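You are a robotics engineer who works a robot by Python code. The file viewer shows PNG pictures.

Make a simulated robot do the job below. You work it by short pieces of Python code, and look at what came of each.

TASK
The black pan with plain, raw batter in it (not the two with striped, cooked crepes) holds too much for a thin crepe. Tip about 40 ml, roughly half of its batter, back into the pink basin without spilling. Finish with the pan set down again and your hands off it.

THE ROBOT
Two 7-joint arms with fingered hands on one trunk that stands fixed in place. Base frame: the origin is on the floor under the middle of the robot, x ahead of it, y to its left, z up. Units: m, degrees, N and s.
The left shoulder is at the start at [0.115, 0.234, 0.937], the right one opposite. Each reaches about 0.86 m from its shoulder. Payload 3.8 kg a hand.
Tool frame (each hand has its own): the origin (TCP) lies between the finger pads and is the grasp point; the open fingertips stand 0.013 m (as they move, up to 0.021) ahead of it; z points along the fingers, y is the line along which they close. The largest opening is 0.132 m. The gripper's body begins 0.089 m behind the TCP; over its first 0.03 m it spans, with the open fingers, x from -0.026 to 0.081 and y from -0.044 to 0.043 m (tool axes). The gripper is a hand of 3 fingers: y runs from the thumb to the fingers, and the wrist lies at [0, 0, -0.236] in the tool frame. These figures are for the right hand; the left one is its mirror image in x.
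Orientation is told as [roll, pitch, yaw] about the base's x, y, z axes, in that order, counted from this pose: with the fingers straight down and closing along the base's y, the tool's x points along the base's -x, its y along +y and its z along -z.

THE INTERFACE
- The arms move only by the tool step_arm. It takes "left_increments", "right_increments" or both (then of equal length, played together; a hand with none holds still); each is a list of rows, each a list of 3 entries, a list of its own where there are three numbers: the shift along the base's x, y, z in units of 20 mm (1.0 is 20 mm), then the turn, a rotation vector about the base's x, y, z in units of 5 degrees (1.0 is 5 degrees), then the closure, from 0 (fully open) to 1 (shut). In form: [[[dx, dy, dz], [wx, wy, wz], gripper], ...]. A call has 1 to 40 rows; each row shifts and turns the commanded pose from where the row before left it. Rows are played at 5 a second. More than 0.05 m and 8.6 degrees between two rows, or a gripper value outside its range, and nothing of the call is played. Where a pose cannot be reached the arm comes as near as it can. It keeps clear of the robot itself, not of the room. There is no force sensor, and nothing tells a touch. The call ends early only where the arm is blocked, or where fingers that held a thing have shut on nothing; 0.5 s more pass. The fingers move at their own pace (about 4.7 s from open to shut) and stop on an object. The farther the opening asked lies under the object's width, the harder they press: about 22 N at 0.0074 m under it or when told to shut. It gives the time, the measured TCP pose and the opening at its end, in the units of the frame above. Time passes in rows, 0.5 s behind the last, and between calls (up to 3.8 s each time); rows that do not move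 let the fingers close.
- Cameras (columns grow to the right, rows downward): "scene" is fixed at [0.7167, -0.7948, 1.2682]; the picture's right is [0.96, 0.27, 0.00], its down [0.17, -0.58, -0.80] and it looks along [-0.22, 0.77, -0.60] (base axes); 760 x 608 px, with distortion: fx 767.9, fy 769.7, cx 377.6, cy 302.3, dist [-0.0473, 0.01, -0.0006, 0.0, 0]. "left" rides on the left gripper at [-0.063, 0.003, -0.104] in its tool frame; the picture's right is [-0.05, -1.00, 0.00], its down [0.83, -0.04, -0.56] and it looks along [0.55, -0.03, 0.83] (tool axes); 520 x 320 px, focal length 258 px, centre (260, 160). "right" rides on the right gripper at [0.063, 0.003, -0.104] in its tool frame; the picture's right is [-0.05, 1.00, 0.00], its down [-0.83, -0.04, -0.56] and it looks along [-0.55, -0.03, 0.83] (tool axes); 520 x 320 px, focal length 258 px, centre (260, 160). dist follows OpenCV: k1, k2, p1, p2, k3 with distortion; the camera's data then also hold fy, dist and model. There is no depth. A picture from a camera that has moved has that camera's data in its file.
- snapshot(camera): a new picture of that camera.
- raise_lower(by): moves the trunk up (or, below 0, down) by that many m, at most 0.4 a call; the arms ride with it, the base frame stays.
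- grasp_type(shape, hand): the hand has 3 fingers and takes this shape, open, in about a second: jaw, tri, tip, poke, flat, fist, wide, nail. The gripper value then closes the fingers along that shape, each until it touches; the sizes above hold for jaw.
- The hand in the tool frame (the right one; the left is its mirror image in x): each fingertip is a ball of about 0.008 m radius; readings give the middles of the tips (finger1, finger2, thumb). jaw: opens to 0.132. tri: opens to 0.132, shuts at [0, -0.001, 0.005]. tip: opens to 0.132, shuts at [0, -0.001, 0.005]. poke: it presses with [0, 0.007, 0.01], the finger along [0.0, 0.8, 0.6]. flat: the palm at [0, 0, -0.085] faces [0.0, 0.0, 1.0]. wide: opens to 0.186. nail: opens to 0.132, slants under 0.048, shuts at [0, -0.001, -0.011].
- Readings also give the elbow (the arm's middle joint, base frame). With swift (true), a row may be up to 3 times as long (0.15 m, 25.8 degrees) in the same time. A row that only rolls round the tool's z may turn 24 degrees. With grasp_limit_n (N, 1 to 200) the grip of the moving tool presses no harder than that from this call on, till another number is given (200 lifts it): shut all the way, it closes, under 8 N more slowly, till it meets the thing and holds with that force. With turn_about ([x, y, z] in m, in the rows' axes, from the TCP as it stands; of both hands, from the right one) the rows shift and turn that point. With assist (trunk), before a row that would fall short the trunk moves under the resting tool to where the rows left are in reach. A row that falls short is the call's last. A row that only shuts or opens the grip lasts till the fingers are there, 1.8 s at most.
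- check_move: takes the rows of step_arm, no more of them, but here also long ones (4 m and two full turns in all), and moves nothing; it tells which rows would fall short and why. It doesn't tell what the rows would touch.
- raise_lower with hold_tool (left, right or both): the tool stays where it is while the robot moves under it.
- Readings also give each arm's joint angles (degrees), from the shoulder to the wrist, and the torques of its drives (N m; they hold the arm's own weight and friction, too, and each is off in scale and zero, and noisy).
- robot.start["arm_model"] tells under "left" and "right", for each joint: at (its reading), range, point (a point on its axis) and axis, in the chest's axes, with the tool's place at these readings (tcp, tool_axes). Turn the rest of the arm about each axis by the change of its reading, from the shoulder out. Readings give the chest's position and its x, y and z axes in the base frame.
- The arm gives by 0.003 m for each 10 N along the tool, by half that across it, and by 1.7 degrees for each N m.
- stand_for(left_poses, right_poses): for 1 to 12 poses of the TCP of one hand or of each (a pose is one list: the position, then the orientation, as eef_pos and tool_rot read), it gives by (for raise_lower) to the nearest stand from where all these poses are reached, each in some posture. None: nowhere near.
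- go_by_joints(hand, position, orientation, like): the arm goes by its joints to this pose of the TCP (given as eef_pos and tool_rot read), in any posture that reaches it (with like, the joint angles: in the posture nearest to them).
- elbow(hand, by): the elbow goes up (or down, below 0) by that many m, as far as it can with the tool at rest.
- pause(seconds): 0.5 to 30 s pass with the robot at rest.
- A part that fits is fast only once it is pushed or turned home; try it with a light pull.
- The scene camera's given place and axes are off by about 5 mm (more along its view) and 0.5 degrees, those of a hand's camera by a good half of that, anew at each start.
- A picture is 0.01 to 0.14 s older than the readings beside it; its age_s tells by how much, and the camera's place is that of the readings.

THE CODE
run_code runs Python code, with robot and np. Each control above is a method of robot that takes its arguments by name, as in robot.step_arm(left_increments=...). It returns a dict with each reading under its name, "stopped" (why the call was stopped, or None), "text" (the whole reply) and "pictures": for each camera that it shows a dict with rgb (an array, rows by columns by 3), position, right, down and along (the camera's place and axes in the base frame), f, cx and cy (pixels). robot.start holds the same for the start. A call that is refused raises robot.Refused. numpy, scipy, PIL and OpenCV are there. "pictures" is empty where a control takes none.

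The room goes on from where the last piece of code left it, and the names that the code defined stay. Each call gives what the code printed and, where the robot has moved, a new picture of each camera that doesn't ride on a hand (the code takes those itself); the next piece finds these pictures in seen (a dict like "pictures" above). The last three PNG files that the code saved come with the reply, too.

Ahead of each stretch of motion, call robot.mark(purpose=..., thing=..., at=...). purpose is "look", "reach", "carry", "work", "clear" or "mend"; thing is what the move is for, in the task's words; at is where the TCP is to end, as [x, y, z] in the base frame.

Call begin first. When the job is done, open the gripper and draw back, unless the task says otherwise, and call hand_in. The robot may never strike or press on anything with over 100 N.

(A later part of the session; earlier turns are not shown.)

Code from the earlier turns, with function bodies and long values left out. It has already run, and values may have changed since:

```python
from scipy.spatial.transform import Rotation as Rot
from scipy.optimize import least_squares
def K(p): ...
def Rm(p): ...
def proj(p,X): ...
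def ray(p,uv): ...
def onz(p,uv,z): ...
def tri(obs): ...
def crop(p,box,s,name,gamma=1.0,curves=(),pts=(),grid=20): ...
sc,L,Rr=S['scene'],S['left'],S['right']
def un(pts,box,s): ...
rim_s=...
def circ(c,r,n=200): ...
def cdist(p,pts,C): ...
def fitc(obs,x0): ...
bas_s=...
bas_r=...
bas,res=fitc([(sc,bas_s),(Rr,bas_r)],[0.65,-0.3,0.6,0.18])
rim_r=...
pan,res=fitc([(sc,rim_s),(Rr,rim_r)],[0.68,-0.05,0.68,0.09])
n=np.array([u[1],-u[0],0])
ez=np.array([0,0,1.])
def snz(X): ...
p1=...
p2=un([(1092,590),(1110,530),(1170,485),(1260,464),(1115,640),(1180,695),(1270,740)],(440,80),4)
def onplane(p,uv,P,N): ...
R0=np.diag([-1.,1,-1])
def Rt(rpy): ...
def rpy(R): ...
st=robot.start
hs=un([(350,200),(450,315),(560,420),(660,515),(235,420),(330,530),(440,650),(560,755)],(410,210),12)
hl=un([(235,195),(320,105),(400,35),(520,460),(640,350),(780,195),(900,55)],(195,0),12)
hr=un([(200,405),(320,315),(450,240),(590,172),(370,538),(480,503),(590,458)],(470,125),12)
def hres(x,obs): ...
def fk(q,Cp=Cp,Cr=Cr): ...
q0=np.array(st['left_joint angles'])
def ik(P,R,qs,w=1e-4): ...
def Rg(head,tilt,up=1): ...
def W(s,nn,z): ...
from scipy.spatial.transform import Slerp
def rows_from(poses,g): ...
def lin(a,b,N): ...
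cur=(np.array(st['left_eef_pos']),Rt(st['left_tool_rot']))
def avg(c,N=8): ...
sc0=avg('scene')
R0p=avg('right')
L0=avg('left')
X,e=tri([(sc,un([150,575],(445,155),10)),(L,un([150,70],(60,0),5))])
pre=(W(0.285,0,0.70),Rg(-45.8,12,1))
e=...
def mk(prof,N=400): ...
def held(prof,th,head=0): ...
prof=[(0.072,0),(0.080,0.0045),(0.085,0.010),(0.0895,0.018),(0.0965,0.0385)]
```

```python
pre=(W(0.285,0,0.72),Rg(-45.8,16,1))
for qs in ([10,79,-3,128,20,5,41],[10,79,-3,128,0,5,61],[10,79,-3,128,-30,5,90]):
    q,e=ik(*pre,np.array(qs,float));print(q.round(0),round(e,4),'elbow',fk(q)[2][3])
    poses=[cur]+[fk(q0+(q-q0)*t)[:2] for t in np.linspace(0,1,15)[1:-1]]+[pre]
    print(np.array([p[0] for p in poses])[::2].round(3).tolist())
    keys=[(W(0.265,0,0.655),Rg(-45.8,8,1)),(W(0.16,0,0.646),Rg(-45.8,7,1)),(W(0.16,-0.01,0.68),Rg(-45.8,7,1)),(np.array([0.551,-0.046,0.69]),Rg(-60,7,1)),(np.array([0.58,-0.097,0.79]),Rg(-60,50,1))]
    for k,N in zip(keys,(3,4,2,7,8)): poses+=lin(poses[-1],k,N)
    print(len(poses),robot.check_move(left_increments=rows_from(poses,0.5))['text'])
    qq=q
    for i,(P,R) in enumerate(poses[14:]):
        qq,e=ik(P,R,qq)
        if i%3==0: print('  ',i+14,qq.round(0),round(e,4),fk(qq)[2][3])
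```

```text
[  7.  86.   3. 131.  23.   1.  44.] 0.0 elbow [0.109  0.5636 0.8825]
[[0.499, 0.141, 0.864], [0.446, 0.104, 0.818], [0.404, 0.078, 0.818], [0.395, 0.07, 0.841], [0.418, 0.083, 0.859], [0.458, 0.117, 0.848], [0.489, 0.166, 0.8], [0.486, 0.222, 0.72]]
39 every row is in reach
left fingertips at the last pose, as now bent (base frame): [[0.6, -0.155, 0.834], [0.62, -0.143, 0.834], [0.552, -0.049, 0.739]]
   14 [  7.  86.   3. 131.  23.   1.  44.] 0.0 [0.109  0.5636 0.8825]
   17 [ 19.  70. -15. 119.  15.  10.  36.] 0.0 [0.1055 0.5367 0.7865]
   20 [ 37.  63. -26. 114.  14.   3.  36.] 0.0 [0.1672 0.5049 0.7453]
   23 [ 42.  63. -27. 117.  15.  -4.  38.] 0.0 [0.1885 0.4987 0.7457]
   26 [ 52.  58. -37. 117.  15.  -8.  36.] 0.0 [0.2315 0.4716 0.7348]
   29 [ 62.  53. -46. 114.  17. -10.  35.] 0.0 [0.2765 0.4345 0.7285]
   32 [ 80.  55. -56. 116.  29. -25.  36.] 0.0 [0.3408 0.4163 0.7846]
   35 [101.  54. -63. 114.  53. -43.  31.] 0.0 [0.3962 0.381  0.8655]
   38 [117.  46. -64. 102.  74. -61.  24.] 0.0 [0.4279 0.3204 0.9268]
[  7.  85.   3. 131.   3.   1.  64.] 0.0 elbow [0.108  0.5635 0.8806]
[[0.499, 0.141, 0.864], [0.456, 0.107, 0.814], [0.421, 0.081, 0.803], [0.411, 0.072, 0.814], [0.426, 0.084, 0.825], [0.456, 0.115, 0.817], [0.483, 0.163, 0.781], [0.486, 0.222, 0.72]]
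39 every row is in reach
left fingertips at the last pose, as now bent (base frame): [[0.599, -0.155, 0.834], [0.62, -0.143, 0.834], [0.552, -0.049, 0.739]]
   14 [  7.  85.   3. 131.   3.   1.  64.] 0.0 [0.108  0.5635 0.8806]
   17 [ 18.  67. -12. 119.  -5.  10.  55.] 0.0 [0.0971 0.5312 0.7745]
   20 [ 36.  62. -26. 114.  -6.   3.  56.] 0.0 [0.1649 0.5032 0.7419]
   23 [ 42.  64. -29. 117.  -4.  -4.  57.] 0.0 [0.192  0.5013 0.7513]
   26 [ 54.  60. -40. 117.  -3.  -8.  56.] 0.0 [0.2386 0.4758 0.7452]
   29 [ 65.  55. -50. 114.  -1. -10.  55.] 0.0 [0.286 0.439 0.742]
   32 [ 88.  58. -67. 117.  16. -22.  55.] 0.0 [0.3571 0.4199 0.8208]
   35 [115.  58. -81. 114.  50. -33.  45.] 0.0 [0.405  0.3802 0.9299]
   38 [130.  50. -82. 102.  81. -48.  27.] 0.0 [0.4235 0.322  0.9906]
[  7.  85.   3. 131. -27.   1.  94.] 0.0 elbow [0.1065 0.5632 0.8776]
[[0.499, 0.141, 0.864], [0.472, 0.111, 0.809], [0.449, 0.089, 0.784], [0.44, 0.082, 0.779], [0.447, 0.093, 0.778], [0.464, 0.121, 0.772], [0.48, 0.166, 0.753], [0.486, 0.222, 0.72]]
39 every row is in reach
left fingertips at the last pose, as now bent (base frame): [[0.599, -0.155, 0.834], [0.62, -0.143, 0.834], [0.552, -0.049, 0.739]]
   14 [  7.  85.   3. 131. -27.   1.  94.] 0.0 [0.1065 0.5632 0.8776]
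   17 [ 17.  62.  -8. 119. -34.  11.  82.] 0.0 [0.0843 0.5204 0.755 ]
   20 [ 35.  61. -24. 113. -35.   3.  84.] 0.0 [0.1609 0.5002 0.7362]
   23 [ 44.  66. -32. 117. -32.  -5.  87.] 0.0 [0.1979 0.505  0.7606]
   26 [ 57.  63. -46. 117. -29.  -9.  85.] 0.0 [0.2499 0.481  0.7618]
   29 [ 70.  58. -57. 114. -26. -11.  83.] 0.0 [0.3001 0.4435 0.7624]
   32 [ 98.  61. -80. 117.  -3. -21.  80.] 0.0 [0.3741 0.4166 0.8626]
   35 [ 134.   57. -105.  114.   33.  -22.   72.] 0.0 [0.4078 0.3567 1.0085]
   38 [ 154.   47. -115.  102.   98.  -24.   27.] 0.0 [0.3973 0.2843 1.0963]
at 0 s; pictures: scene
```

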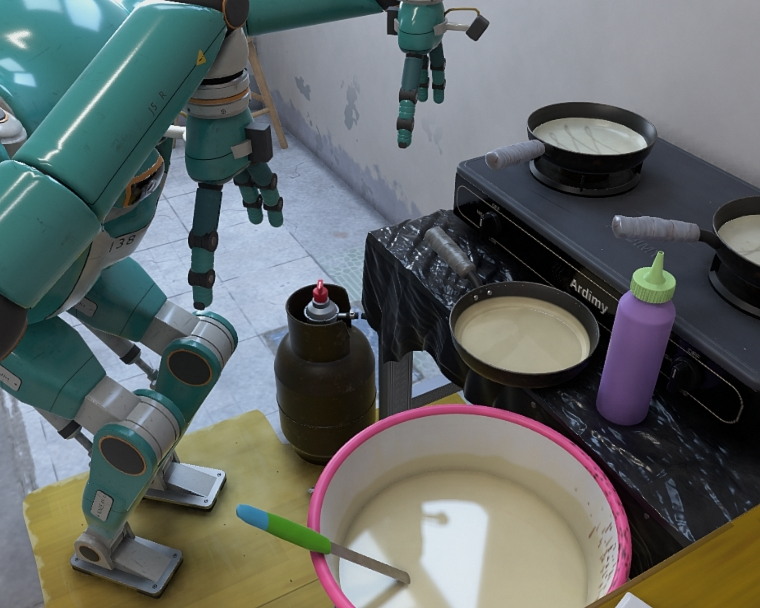

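```python
def ease(N,a=0.2):
    t=np.linspace(0,1,2001);v=np.minimum(1,np.minimum(t,1-t)/a);s=np.cumsum(v);s=(s-s[0])/(s[-1]-s[0]);return np.interp(np.linspace(0,1,N+1),t,s)
q,e=ik(*pre,np.array([10,79,-3,128,-22,5,82.]))
ts=ease(34,0.15)
poses=[cur]+[fk(q0+(q-q0)*t)[:2] for t in ts[1:-1]]+[pre]
poses=[(p,Rot.from_matrix(r).as_matrix()) for p,r in poses]
handpts=np.array([[x,y,z] for x in(-.028,.028) for y in(-.08,.08) for z in (0.02,-0.04)]+[[x,y,z] for x in(-.09,.05) for y in(-.046,.046) for z in (-0.09,-0.14)])
def segd(X,a,b):
    d=b-a;t=np.clip((X-a)@d/(d@d),0,1);return np.linalg.norm(X-a-t[:,None]*d,axis=1)
H1=(np.array([0.596,0.167,0.785]),np.array([0.68,0.287,0.775]))
H2=(np.array([0.765,0.037,0.789]),np.array([0.9,0.075,0.775]))
cl=min(segd(p+handpts@r.T,*H1).min()-0.016 for p,r in poses);zmin=min((p+handpts@r.T)[:,2].min() for p,r in poses)
rows=rows_from(poses,np.minimum(1,ts[1:]*1.15)*0.66)
mx=max(np.linalg.norm(r[1])*5 for r in rows);print(cl,zmin,mx)
ck=robot.check_move(left_increments=rows)['text'];print(ck)
def show(r):
    print(r['stopped'],{k:r[k] for k in ['t','left_eef_pos','left_tool_rot','left_finger_gap','left_fingertips','left_joint angles','left_joint torques','left_elbow','chest position']})
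if cl>0.04 and zmin>0.63 and mx<8.6 and 'every row' in ck:
    robot.mark(purpose='reach',thing='the black pan with raw batter',at=pre[0].tolist())
    r=robot.step_arm(left_increments=rows);show(r);cmd=pre
    L1=avg('left',5);crop(L1,(0,0,520,320),3,'a.png',0.7)
```

```text
0.03332006865212563 0.6375863172085945 7.861918726585584
every row is in reach
left fingertips at the last pose, as now bent (base frame): [[0.496, 0.195, 0.79], [0.513, 0.212, 0.79], [0.475, 0.234, 0.647]]
at 0 s; pictures: scene
```

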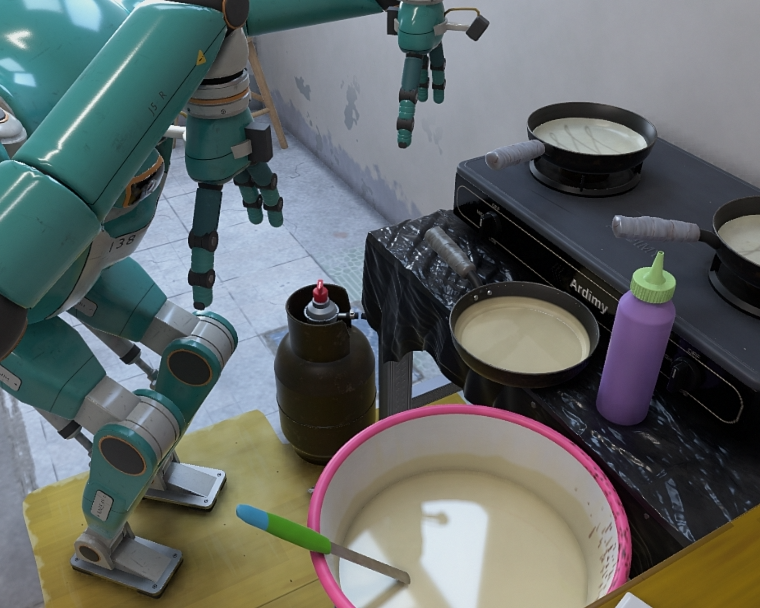

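```python
q,e=ik(*pre,np.array([10,79,-3,128,-8,5,68.]))
poses=[cur]+[fk(q0+(q-q0)*t)[:2] for t in ts[1:-1]]+[pre]
poses=[(p,Rot.from_matrix(r).as_matrix()) for p,r in poses]
cls=np.array([segd(p+handpts@r.T,*H1).min()-0.016 for p,r in poses]);cl=cls.min();zmin=min((p+handpts@r.T)[:,2].min() for p,r in poses)
rows=rows_from(poses,np.minimum(1,ts[1:]*1.15)*0.66)
mx=max(np.linalg.norm(r[1])*5 for r in rows);print(cls.round(3),zmin,mx)
ck=robot.check_move(left_increments=rows)['text'];print(ck)
if cl>0.035 and zmin>0.63 and mx<8.6 and 'every row' in ck:
    robot.mark(purpose='reach',thing='the black pan with raw batter',at=pre[0].tolist())
    r=robot.step_arm(left_increments=rows);show(r);cmd=pre
    L1=avg('left',5);crop(L1,(0,0,520,320),3,'a.png',0.7)
```

```text
[0.09  0.089 0.086 0.085 0.087 0.095 0.08  0.07  0.068 0.061 0.052 0.046 0.046 0.048 0.056 0.069 0.084 0.09  0.086 0.084 0.074 0.063 0.055 0.053 0.057 0.054
 0.06  0.074 0.092 0.081 0.067 0.06  0.058 0.059 0.06 ] 0.6375863172085945 7.92860454556831
every row is in reach
left fingertips at the last pose, as now bent (base frame): [[0.496, 0.196, 0.79], [0.513, 0.212, 0.79], [0.475, 0.234, 0.647]]
None {'t': 7.1, 'left_eef_pos': [0.4863, 0.2215, 0.7203], 'left_tool_rot': [74.1, 0.0, -135.9], 'left_finger_gap': 0.0456, 'left_fingertips': [[-0.0117, 0.0304, 0.0054], [0.012, 0.0306, 0.0045], [-0.0002, -0.0311, 0.0041]], 'left_joint angles': [7.0, 86.6, 1.9, 130.6, 49.1, 2.1, 18.6], 'left_joint torques': [-0.11, 8.81, 4.68, 2.37, 0.12, 1.14, 0.2], 'left_elbow': [0.1126, 0.5635, 0.8887], 'chest position': [0.0683, 0.0005, 0.9371]}
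at 7 s; pictures: scene, a.png
```

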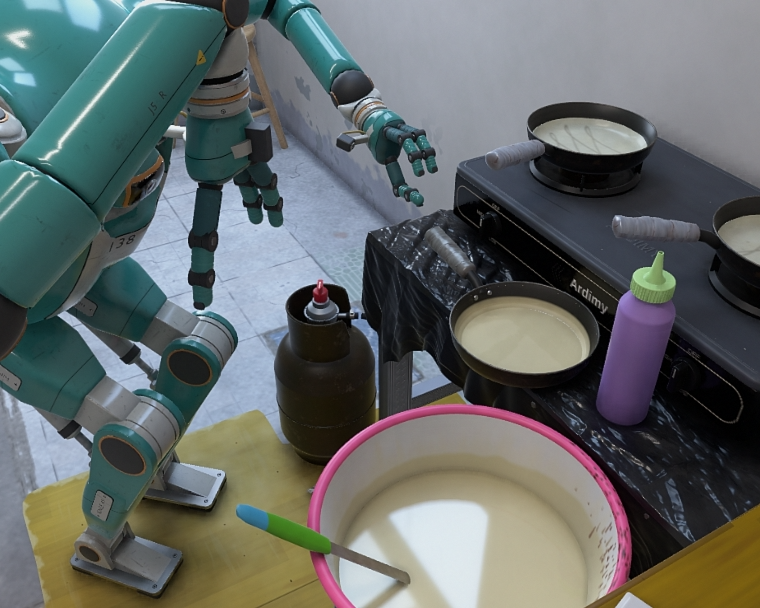

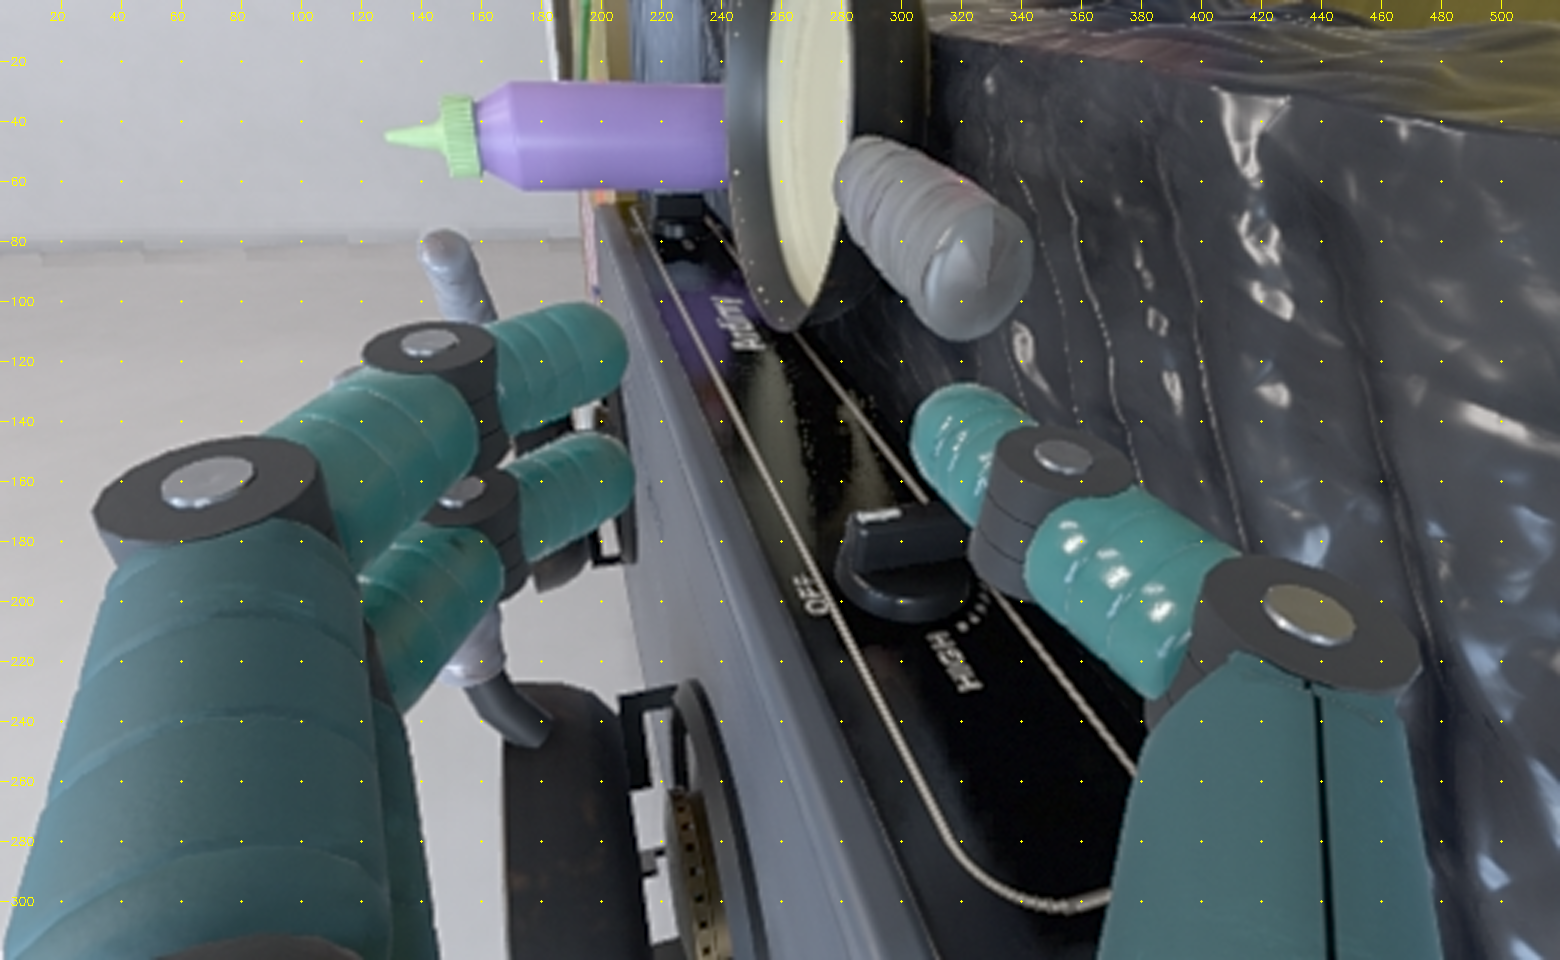

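```python
r1=r;sc1=avg('scene',5)
P=np.array(r1['left_eef_pos']);R=Rt(r1['left_tool_rot'])
for nm,uv,x in [('th1',(1309,612),-0.012),('th2',(1062,456),-0.0105),('f1',(207,481),-0.024),('f2',(429,342),-0.0225),('f2b',(461,491),0.0015)]:
    print(nm,(onplane(L1,un([uv],(0,0),3),P+R[:,0]*x,R[:,0])-P)@R)
tips=np.array([[-0.012,0.0305,0.005],[0.012,0.0305,0.005],[0,-0.0313,0.004]])@R.T+P
print(proj(L1,tips),proj(sc1,tips))
Pr=np.array(st['right_eef_pos']);Rr0=Rt(st['right_tool_rot'])
tipsR=np.array([[0.012,0.074,0.005],[-0.012,0.074,0.005],[0,-0.075,0.004]])@Rr0.T+Pr
crop(L1,(160,0,360,190),7,'a.png',0.6,[proj(L1,circ(pan[:3],pan[3]))],pts=proj(L1,tips),grid=10)
crop(sc1,(330,100,520,260),7,'b.png',0.6,pts=proj(sc1,tips),grid=10)
crop(sc1,(170,180,310,320),7,'c.png',0.6,pts=proj(sc1,tipsR),grid=10)
```

```text
th1 [[-0.012  -0.0532 -0.0484]]
th2 [[-0.0105 -0.0383 -0.0182]]
f1 [[-0.024   0.0473 -0.0509]]
f2 [[-0.0225  0.0416 -0.0182]]
f2b [[ 0.0015  0.0431 -0.015 ]]
[[190.8922 115.5727]
 [195.4488 159.1738]
 [320.3396 145.2959]] [[413.7097 165.1934]
 [427.6609 161.6981]
 [413.5017 193.5516]]
at 7 s; pictures: a.png, b.png, c.png
```

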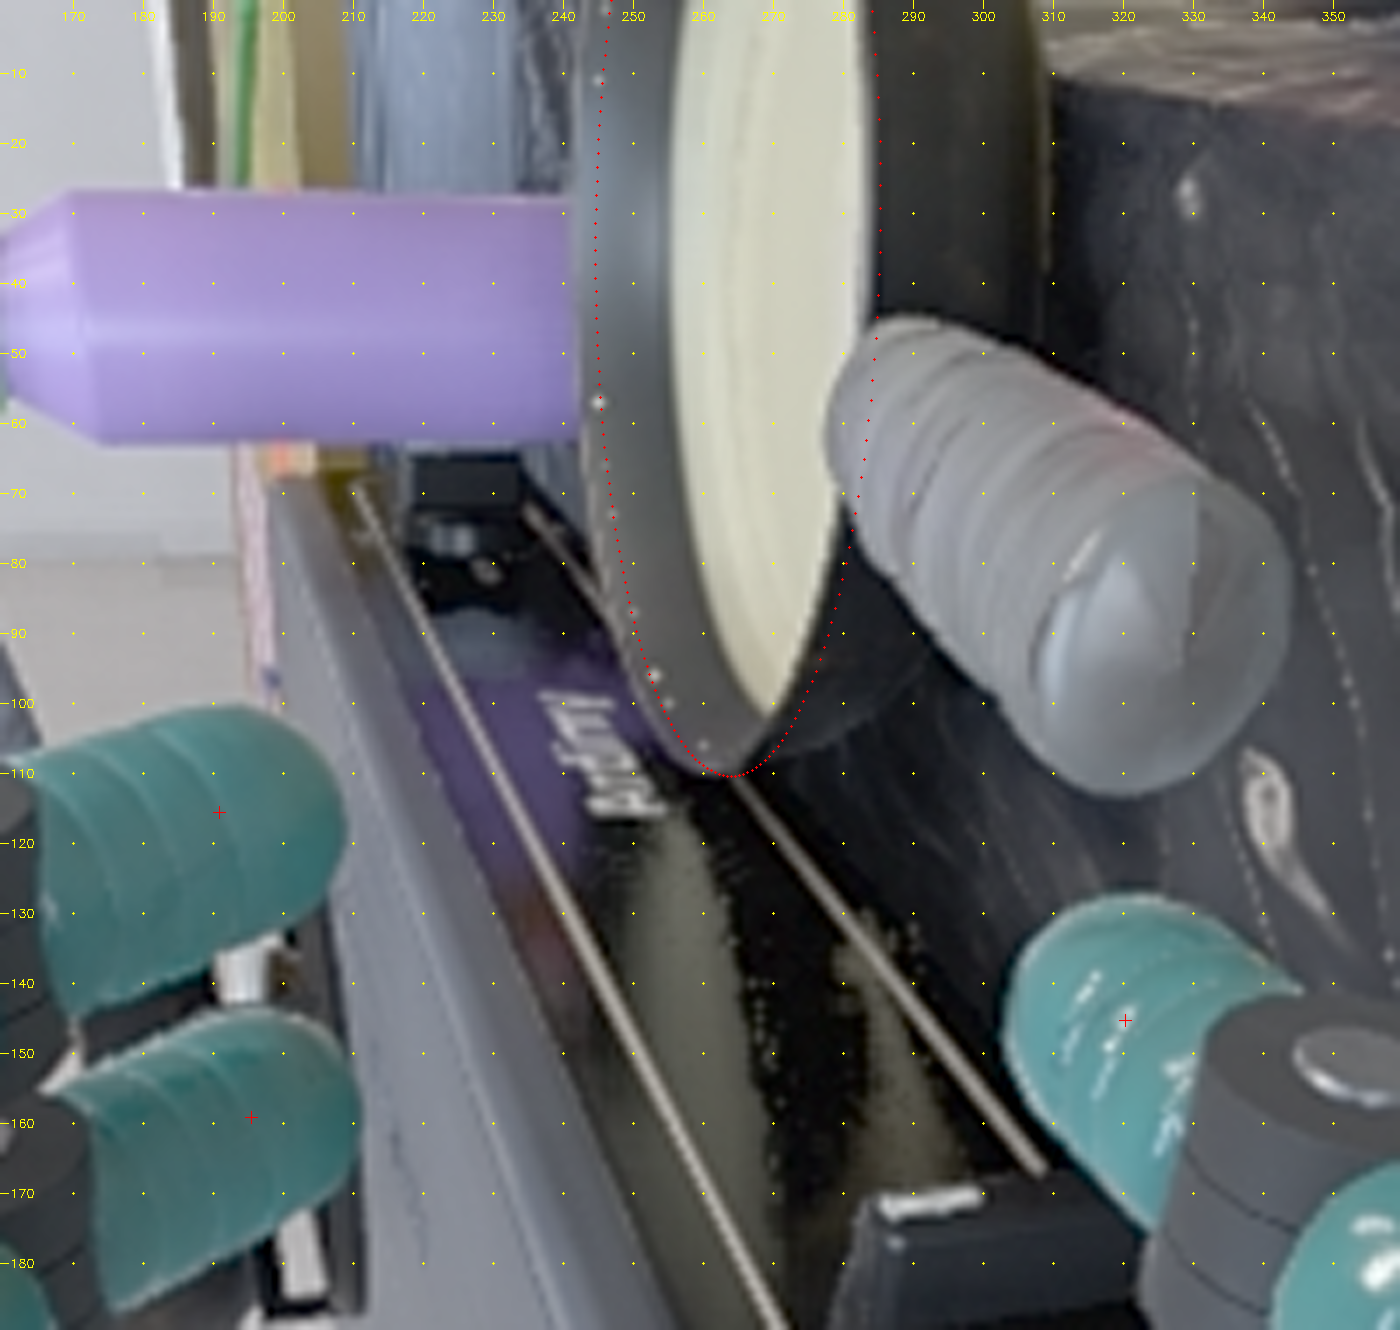

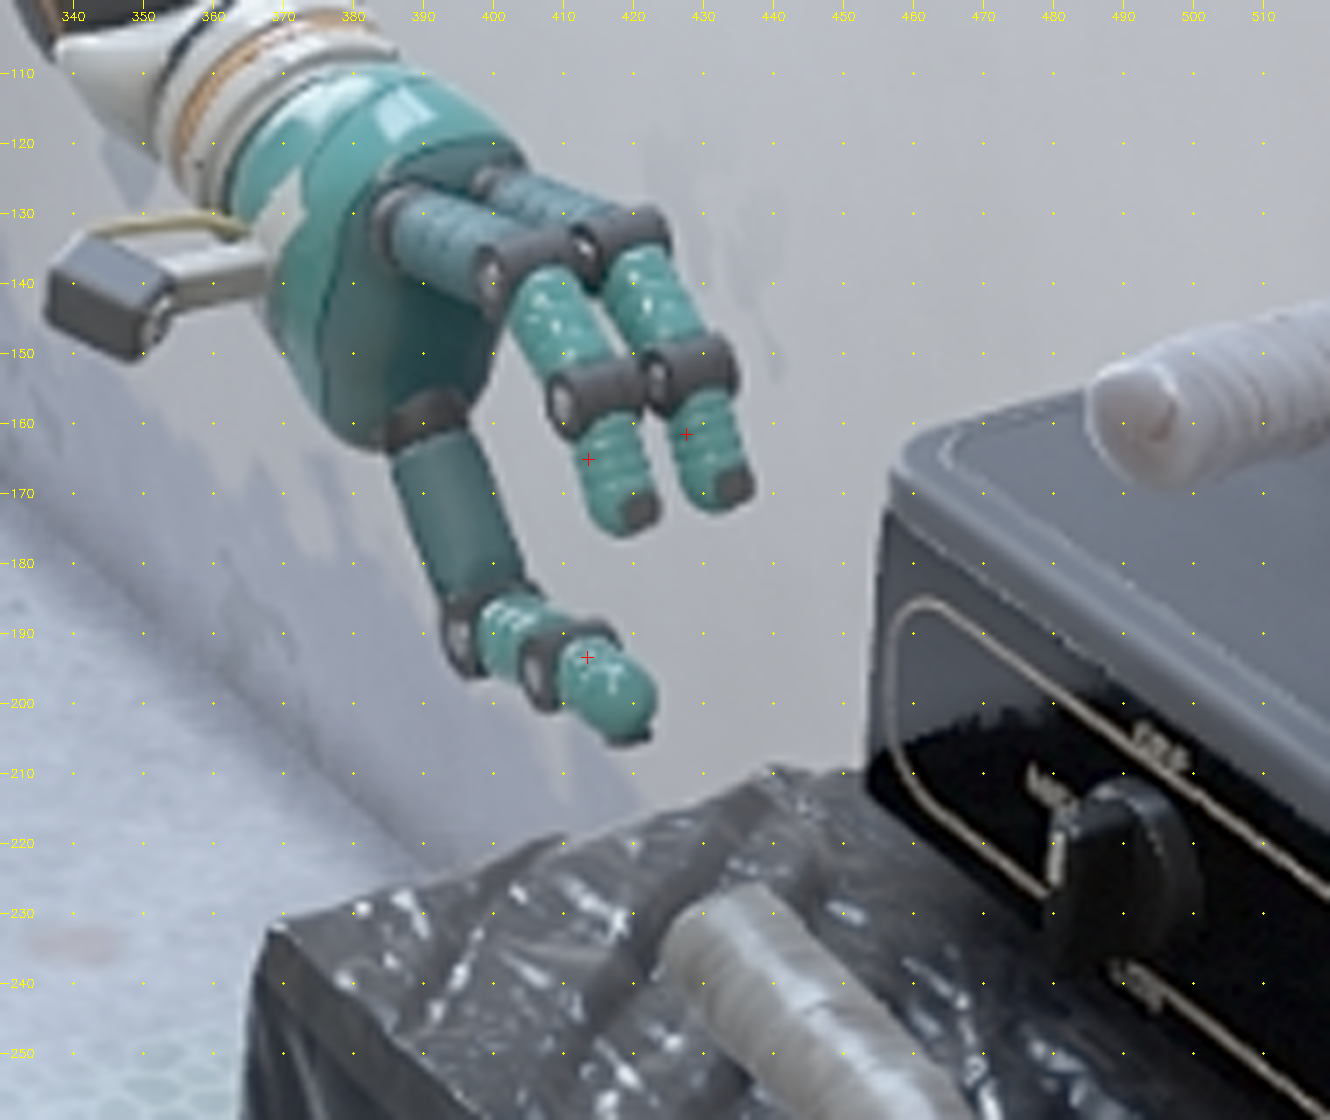

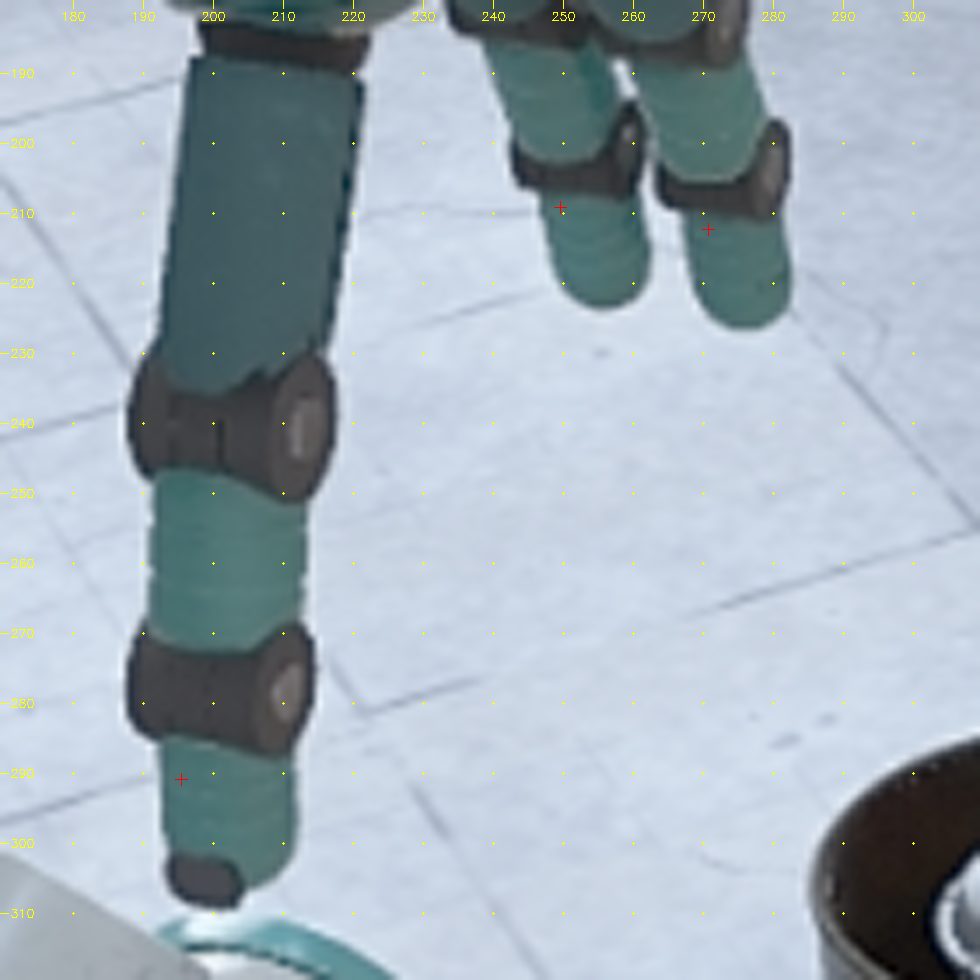

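```python
# camera corrections: in the camera's own axes
def fix(p,c):
    R=Rm(p);q=dict(p);q['position']=p['position']+c[:3]@R
    R2=Rot.from_rotvec(c[3:]).as_matrix().T@R;q['right'],q['down'],q['along']=R2;return q
P0=np.array(st['left_eef_pos']);tips0=np.array([[-0.012,0.074,0.005],[0.012,0.074,0.005],[0,-0.075,0.004]])@R0.T+P0
known=[('s',sc,tips,un([(617,498),(714,475),(617,702)],(330,100),7)),
       ('s',sc,tipsR,un([(744,280),(603,262),(230,828)],(170,180),7)),
       ('s',sc,tips0,un([(482,688),(370,677),(241,990)],(370,0),7)),
       ('l',L1,tips,un([(222,832),(252,1118),(1125,1018)],(160,0),7))]
com={'bottle':[('s',sc,un([883,690],(440,80),4)),('l',L1,un([386,136],(0,0),3))],
 'mark':[('s',sc,un([360,675],(445,155),10)),('l',L1,un([930,1202],(160,0),7))],
 'OFF':[('s',sc,un([508,517],(445,155),10)),('l',L1,un([812,595],(0,0),3))],
 'HIGH':[('s',sc,un([355,585],(445,155),10)),('l',L1,un([953,660],(0,0),3))],
 'ardimy':[('s',sc,un([1133,582],(400,200),6)),('l',L1,un([598,752],(160,0),7))],
 'corner':[('s',sc,un([272,930],(330,100),7)),('l',L,un([625,565],(60,0),5))],
 'panel':[('s',sc,un([117,176],(445,155),10)),('l',L,un([532,208],(20,0),10))],
 'red':[('s',sc,np.array([320,282.])),('l',L,un([578,645],(60,0),5))],
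 'bolt':[('s',sc,un([800,1226],(400,200),6)),('r',Rr,un([154,553],(320,110),6))],
 'topc':[('s',sc,un([1045,645],(640,320),9)),('r',Rr,un([115,1027],(315,170),7))],
 'ladle':[('s',sc,np.array([408,579.])),('r',Rr,np.array([228,143.5]))],
 'h2':[('s',sc,un([140,282],(600,195),9)),('l',L1,un([441,243],(0,0),3))]}
rim_l=un([(577,60),(571,250),(578,440),(600,590),(650,715),(715,772),(770,720),(815,620),(845,500),(868,300),(866,40)],(160,0),7)
names=list(com);X0=np.array([tri([(p,uv) for _,p,uv in com[k]])[0] for k in names])
sig=np.r_[.004,.004,.008,[np.radians(.4)]*3,[.002]*3,[np.radians(.25)]*3,[.002]*3,[np.radians(.25)]*3]
def ba(x):
    C={'s':x[:6],'l':x[6:12],'r':x[12:18]};o=[x[:18]/sig]
    for k,p,X,uv in known:o.append(((proj(fix(p,C[k]),X)-uv)/(0.6 if k=='s' else 1.5)).ravel())
    for i,nm in enumerate(names):
        for k,p,uv in com[nm]:o.append((proj(fix(p,C[k]),x[22+3*i:25+3*i])[0]-uv)/0.8)
    for k,p,pts in [('s',sc,rim_s),('r',Rr,rim_r),('l',L1,rim_l)]:o.append(cdist(fix(p,C[k]),pts,circ(x[18:21],x[21]))/0.8)
    return np.concatenate(o)
rb=least_squares(ba,np.r_[np.zeros(18),pan,X0.ravel()],x_scale=0.01,loss='soft_l1');x=rb.x
C={'s':x[:6],'l':x[6:12],'r':x[12:18]};print(C);print(rb.fun.round(1));pan2=x[18:22];print('pan',pan2,snz(pan2[:3]))
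for i,nm in enumerate(names):print(nm,x[22+3*i:25+3*i],snz(x[22+3*i:25+3*i]))
scF,LF,L1F,RF=fix(sc1,C['s']),fix(L0,C['l']),fix(L1,C['l']),fix(R0p,C['r'])
hl1=un([(960,322),(1040,358),(1120,403),(1200,457),(860,535),(910,600),(960,660),(1010,715)],(160,0),7)
rh=least_squares(hres,[0,0.645,0,0.1,0.015,0.012],args=([(scF,hs),(LF,hl),(RF,hr),(L1F,hl1)],),x_scale=0.01);print(rh.x,np.degrees(rh.x[2:4]),rh.fun.round(1))
X,e=tri([(LF,un([310,410],(195,0),12)),(L1F,un([1160,635],(160,0),7))]);print('end',snz(X),e)
X,e=tri([(scF,un([700,740],(410,210),12)),(L1F,un([905,400],(160,0),7))]);print('front',snz(X),e)
for z in (0.595,0.60,0.605):
    print(z,'edge',snz(onz(scF,[(368.5,232.5),(523,388)],z))[:,1],snz(onz(RF,un([(245,262),(20,410)],(315,170),7),z))[:,1],snz(onz(LF,un([(625,565),(850,350),(1130,90)],(60,0),5),z))[:,1],snz(onz(L1F,un([(940,35),(1250,92),(1520,133)],(0,0),3),z))[:,1])
```

```text
{'s': array([-0.0022, -0.0024, -0.0046,  0.0046, -0.0042,  0.003 ]), 'l': array([-0.0016, -0.0011,  0.0004, -0.0084,  0.0114, -0.0003]), 'r': array([ 0.0028, -0.0001, -0.0017,  0.0033,  0.0035, -0.0006])}
[ -0.6  -0.6  -0.6   0.7  -0.6   0.4  -0.8  -0.5   0.2  -1.9   2.6  -0.1   1.4  -0.   -0.8   0.8   0.8  -0.1   0.3   0.3   0.3  -0.1  -0.   -1.4 -33.7  -5.8
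  34.9   3.5   0.1  -0.1   0.    0.5  -1.1   0.2  -0.7  -0.8  -0.2  -2.   -0.1  -0.1   0.3   0.2   0.   -0.1   0.1  -0.1   0.1  -0.1   0.1  -0.1  -0.1   0.3
  -0.2   0.1  -0.1   0.2  -0.1   0.1   0.3  -0.4   0.4  -0.4   0.4   0.2  -0.    0.4   0.9   0.1   0.    0.3   0.2   0.1  -0.    0.2   0.   -0.   -0.   -0.1
  -0.1   0.2   0.3   0.3   0.6  -0.3  -1.   -1.2  -0.    0.   -0.    0.   -0.   -0.6  -1.4  -0.6  -0.6  -0.1   0.4   0.8   1.4   0.   -0.6  -0.3  -0.3  -0.3
  -0.2  -0.   -0.7   0.1   0.6   0.5   1.4   1.2   0.4  -0.1  -1.3  -0.2   1.2   1.3   0.6   0.2   0.1   0.7   1.1  -0.3  -0.1  -0.7   0.1   0.6   0.8   0.4]
pan [0.6781 0.0211 0.6408 0.0986] [[ 0.0074 -0.0022  0.6408]]
bottle [ 0.8135 -0.0625  0.8298] [[-0.1469  0.0366  0.8298]]
mark [0.5834 0.2237 0.6649] [[0.2188 0.0711 0.6649]]
OFF [0.6013 0.2434 0.6839] [[0.2204 0.0976 0.6839]]
HIGH [0.5755 0.2678 0.6543] [[0.2559 0.0961 0.6543]]
ardimy [0.7567 0.0885 0.6535] [[0.0011 0.1011 0.6535]]
corner [0.3955 0.2494 0.5994] [[ 0.3682 -0.0457  0.5994]]
panel [0.5263 0.3157 0.6962] [[0.3245 0.0942 0.6962]]
red [0.2742 0.3239 0.4247] [[ 0.5062 -0.0808  0.4247]]
bolt [ 0.7078 -0.0691  0.586 ] [[-0.0778 -0.0438  0.586 ]]
topc [ 0.9436 -0.0975  0.6928] [[-0.2626  0.1054  0.6928]]
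ladle [ 0.6056 -0.3032  0.5044] [[-0.1745 -0.2803  0.5044]]
h2 [0.7684 0.0312 0.8   ] [[-0.0482  0.0696  0.8   ]]
[-0.0037  0.6512  0.0113  0.0439  0.0162  0.0116] [0.6499 2.514 ] [ 1.1 -0.6 -0.4 -0.3 -0.3  0.9  1.6  0.2 -0.   0.  -0.7 -0.3  0.1 -1.1 -2.4 -2.8 -0.3  0.1 -0.8 -1.6  0.6  1.7  0.3  1.5  1.7  1.2 -1.3  0.1  0.8  1.1]
end [[ 0.2359 -0.0054  0.6589]] [array([1.9, 1.1]), array([-0.2,  3.4])]
front [[ 0.1375 -0.0059  0.6467]] [array([-0.6,  0.5]), array([-0.8,  0.9])]
0.595 edge [-0.0427 -0.0439] [-0.0345 -0.0341] [-0.046  -0.0453 -0.0459] [-0.0418 -0.044  -0.046 ]
0.6 edge [-0.0464 -0.0476] [-0.0395 -0.0392] [-0.0453 -0.0446 -0.0452] [-0.0425 -0.0446 -0.0465]
0.605 edge [-0.0501 -0.0513] [-0.0446 -0.0442] [-0.0447 -0.044  -0.0446] [-0.0431 -0.0452 -0.047 ]
at 7 s; pictures: none, as the robot has not moved
```

```python
known[2]=('s',sc,tips0,un([(370,677),(482,688),(241,990)],(370,0),7))
print(proj(sc,tips0),known[2][3])
if np.abs(proj(sc,tips0)-known[2][3]).max()>9: known[2]=('s',sc,tips0,un([(482,688),(370,677),(241,990)],(370,0),7))
print(proj(sc,tipsR),known[1][3])
if np.abs(proj(sc,tipsR)-known[1][3]).max()>12: known[1]=('s',sc,tipsR,known[1][3][[1,0,2]])
rb=least_squares(ba,x,x_scale=0.01,loss='soft_l1');x=rb.x
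C={'s':x[:6],'l':x[6:12],'r':x[12:18]};print(C);print(rb.fun[:42].round(1));pan2=x[18:22];print('pan',pan2,snz(pan2[:3]))
PT={nm:x[22+3*i:25+3*i] for i,nm in enumerate(names)}
scF,LF,L1F,RF=fix(sc1,C['s']),fix(L0,C['l']),fix(L1,C['l']),fix(R0p,C['r'])
for pts,x0,he,hf in [(p1,[0.7,0.35,0.76],(492,160.5),(541,146.5)),(p2,[1.0,0.05,0.76],(615,226),(699,232))]:
    r=least_squares(lambda x:cdist(scF,pts,circ(x,pan2[3])),x0,x_scale=.01)
    H=onz(scF,[he],PT['h2'][2]);F=onz(scF,[hf],PT['h2'][2]-0.01); print(r.x,' handle end',H,snz(H),np.linalg.norm(H[0,:2]-r.x[:2]),np.linalg.norm(F[0,:2]-r.x[:2]))
    if he[0]<500:H1=(H[0],F[0])
    else:H2=(H[0],F[0])
bas2,res=fitc([(scF,bas_s),(RF,bas_r)],bas);print('basin',bas2,res)
def Rd(head,tilt):
    h,t=np.radians([head,tilt]);d=np.array([np.cos(h),np.sin(h),0])
    z=np.cos(t)*d-np.sin(t)*ez;xx=-(np.sin(t)*d+np.cos(t)*ez);return np.c_[xx,np.cross(z,xx),z]
campts=np.array([[a,b,c] for a in(-.06,-.075,-.09) for b in(-.011,.017) for c in (-0.095,-.113,-0.13)])
bodypts=np.array([[a,b,c] for a in(-.028,.028) for b in(-.046,.046) for c in np.linspace(-.085,-.3,12)])
keys=[(W(0.245,-0.004,0.712),Rd(-45.5,32)),(W(0.135,-0.004,0.648),Rd(-45.5,32)),(W(0.135,-0.02,0.68),Rd(-45.5,32)),(np.array([0.565,-0.07,0.69]),Rd(-60,32)),(np.array([0.59,-0.115,0.775]),Rd(-60,76))]
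poses=[cmd]
for k,N in zip(keys,(12,5,3,8,9)): poses+=lin(poses[-1],k,N)
print(np.array([segd(p+np.r_[campts,bodypts]@r.T,*H1).min()-0.012 for p,r in poses]).round(3))
print(robot.check_move(left_increments=rows_from(poses,0.6))['text'])
```

```text
[[434.5266  91.9842]
 [417.7751  90.1599]
 [399.1905 134.1568]] [[422.4286  96.2857]
 [438.4286  97.8571]
 [404.     141.    ]]
[[249.689  209.2544]
 [270.833  212.3758]
 [195.4731 290.994 ]] [[275.8571 219.5714]
 [255.7143 217.    ]
 [202.4286 297.8571]]
{'s': array([-0.0017, -0.003 , -0.0048,  0.0042, -0.0047,  0.0034]), 'l': array([-0.0016, -0.0011,  0.0003, -0.0086,  0.0113, -0.0005]), 'r': array([ 0.0028, -0.    , -0.0017,  0.0033,  0.0035, -0.0006])}
[-0.4 -0.8 -0.6  0.6 -0.7  0.5 -0.8 -0.5  0.2 -2.   2.6 -0.1  1.4 -0.  -0.9  0.8  0.8 -0.1  0.3  0.4  0.3 -0.1  0.  -1.4 -0.3 -1.1  1.1 -0.3 -0.1  0.6 -0.1
  0.6 -1.2  0.3 -0.8 -0.6 -0.2 -2.  -0.1 -0.1  0.3  0.2]
pan [0.6781 0.0211 0.6409 0.0986] [[ 0.0075 -0.0022  0.6409]]
[0.7241 0.3628 0.7787]  handle end [[0.5997 0.1622 0.8001]] [[0.1633 0.0399 0.8001]] 0.23597348003556434 0.13382464029643137
[0.986  0.098  0.7831]  handle end [[0.7684 0.0311 0.8001]] [[-0.0483  0.0694  0.8001]] 0.2276285954084725 0.12327910215484275
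basin [ 0.6602 -0.27    0.5936  0.1727] [-1.5 -0.  -0.5 -0.1  0.1  0.4 -1.1 -0.1  0.3 -1.2  1.9  0.7  0.  -0.8 -0.8 -1.3  1.6  0.5  0.2  0.5  1.2  1.9  0.7 -0.7]
[0.178 0.174 0.171 0.169 0.163 0.156 0.15  0.145 0.14  0.135 0.13  0.12  0.112 0.088 0.065 0.044 0.028 0.025 0.024 0.026 0.032 0.045 0.046 0.05  0.056 0.065
 0.074 0.084 0.091 0.089 0.094 0.106 0.122 0.14  0.159 0.176 0.193 0.207]
every row is in reach
left fingertips at the last pose, as now bent (base frame): [[0.624, -0.11, 0.772], [0.613, -0.09, 0.766], [0.564, -0.131, 0.77]]
at 7 s; pictures: scene
```

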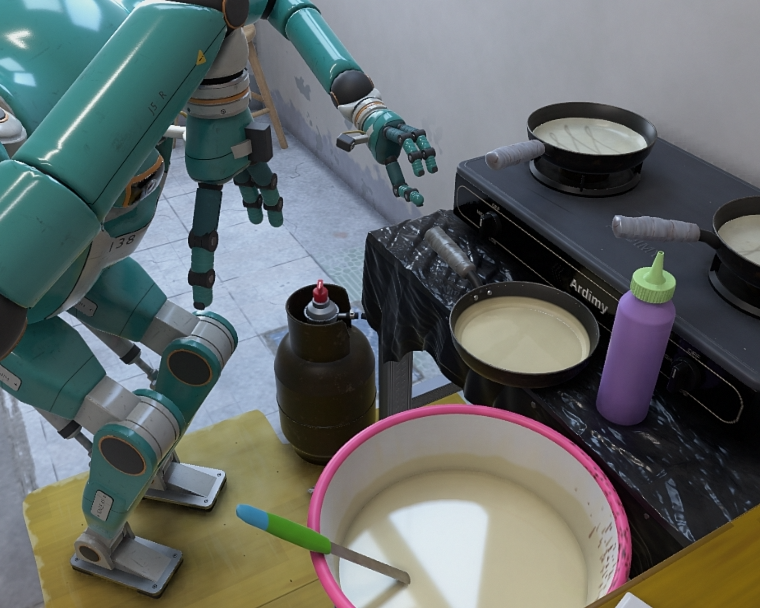

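```python
def seg(a,b,N,e=0.25):
    s=Slerp([0,1],Rot.from_matrix([a[1],b[1]]));return [(a[0]+(b[0]-a[0])*t,s(min(t,1)).as_matrix()) for t in ease(N,e)]
tgt=(W(0.235,-0.004,0.707),Rd(-45.5,32))
poses=seg(cmd,tgt,14,0.2);rows=rows_from(poses,0.66);print(max(np.linalg.norm(r[1])*5 for r in rows))
robot.mark(purpose='reach',thing='the black pan with raw batter',at=tgt[0].tolist())
r2=robot.step_arm(left_increments=rows);show(r2);cmd=tgt
L2=avg('left',5);L2F=fix(L2,C['l'])
crop(L2,(0,0,520,320),3,'a.png',0.7,[proj(L2F,circ(pan2[:3],pan2[3])),proj(L2F,[W(s,-0.004,0.651+(s-.185)*.044) for s in np.arange(0.13,0.241,0.005)])])
```

```text
8.14562664635304
None {'t': 10.2, 'left_eef_pos': [0.5191, 0.1849, 0.707], 'left_tool_rot': [-0.1, -57.8, -45.3], 'left_finger_gap': 0.0456, 'left_fingertips': [[-0.0117, 0.0304, 0.0054], [0.012, 0.0306, 0.0045], [-0.0002, -0.0311, 0.0041]], 'left_joint angles': [33.6, 57.9, 3.8, 131.6, 64.1, -54.2, 87.2], 'left_joint torques': [3.74, 9.07, 4.0, 2.97, 0.12, 1.01, 0.14], 'left_elbow': [0.156, 0.5027, 0.7338], 'chest position': [0.068, -0.0002, 0.9364]}
at 10 s; pictures: scene, a.png
```

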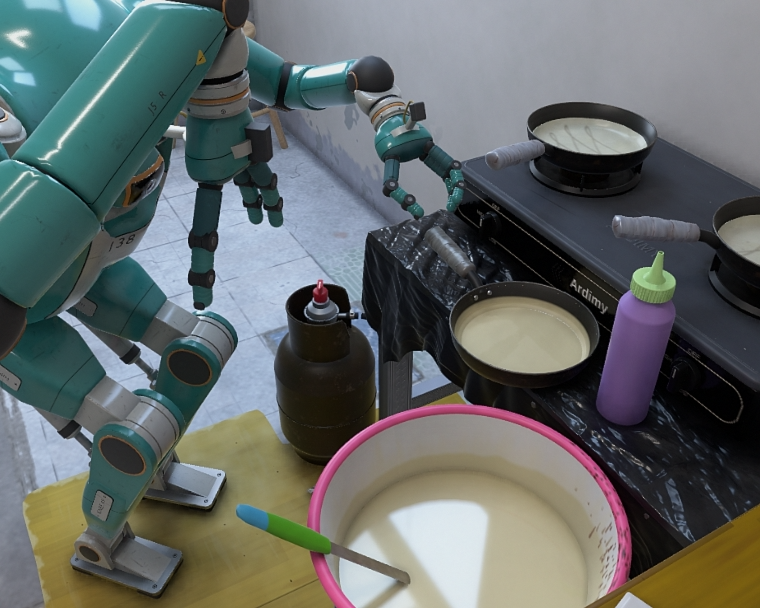

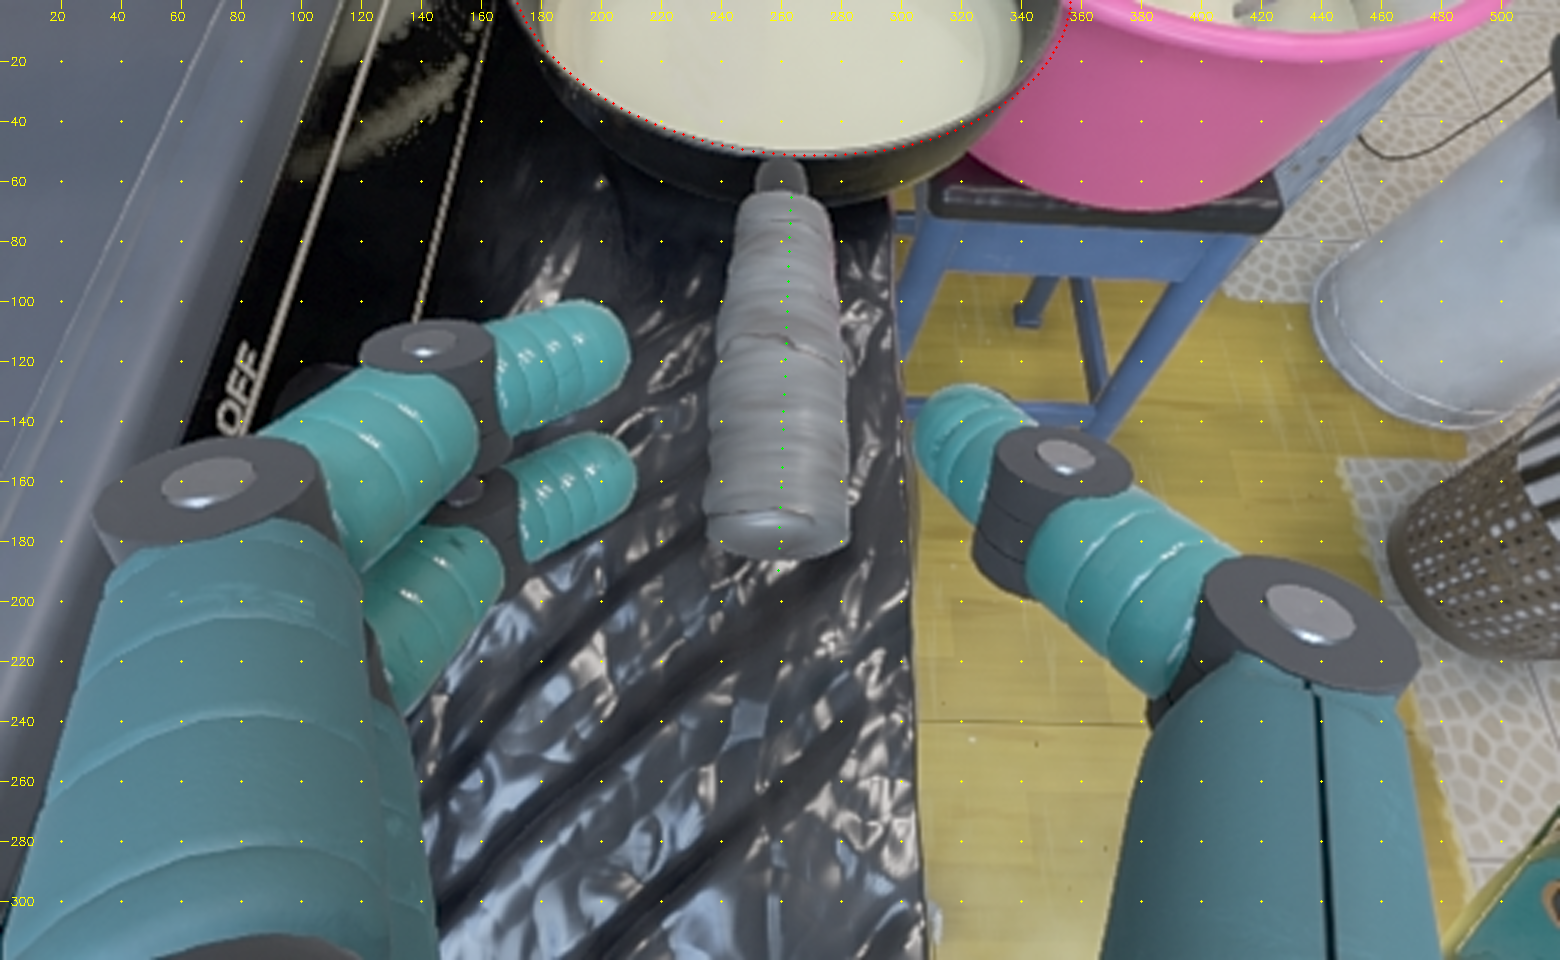

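```python
sc2=avg('scene',6)
P2=np.array(r2['left_eef_pos']);R2=Rt(r2['left_tool_rot'])
tips2=np.array([[-0.012,0.0305,0.005],[0.012,0.0305,0.005],[0,-0.0313,0.004]])@R2.T+P2
print('cam in tool',(L2['position']-P2)@R2,Rm(L2)@R2,(L1['position']-np.array(r1['left_eef_pos']))@Rt(r1['left_tool_rot']))
def boxe(lo,hi,N=30):
    o=[]
    for ax in range(3):
        a,b=[i for i in range(3) if i!=ax]
        for va in (lo[a],hi[a]):
            for vb in (lo[b],hi[b]):
                p=np.zeros((N,3));p[:,ax]=np.linspace(lo[ax],hi[ax],N);p[:,a]=va;p[:,b]=vb;o.append(p)
    return np.concatenate(o)
crop(L2,(160,0,370,200),7,'a.png',0.7,grid=10)
crop(sc2,(350,80,510,300),6,'b.png',0.6,[proj(scF,boxe([-.026,-.044,-.089],[.026,.044,-.089])@R2.T+P2)],pts=proj(scF,tips2),grid=10)
P1=np.array(r1['left_eef_pos']);R1=Rt(r1['left_tool_rot'])
crop(sc1,(340,95,440,210),10,'c.png',0.5,[proj(scF,boxe([-.026,-.044,-.089],[.026,.044,-.089])@R1.T+P1)],pts=proj(scF,tips),grid=10)
```

```text
cam in tool [-0.0613  0.0036 -0.1036] [[-0.0549 -0.9985  0.0012]
 [ 0.8313 -0.0464 -0.5539]
 [ 0.5531 -0.0294  0.8326]] [-0.0622  0.0014 -0.1045]
at 10 s; pictures: a.png, b.png, c.png
```

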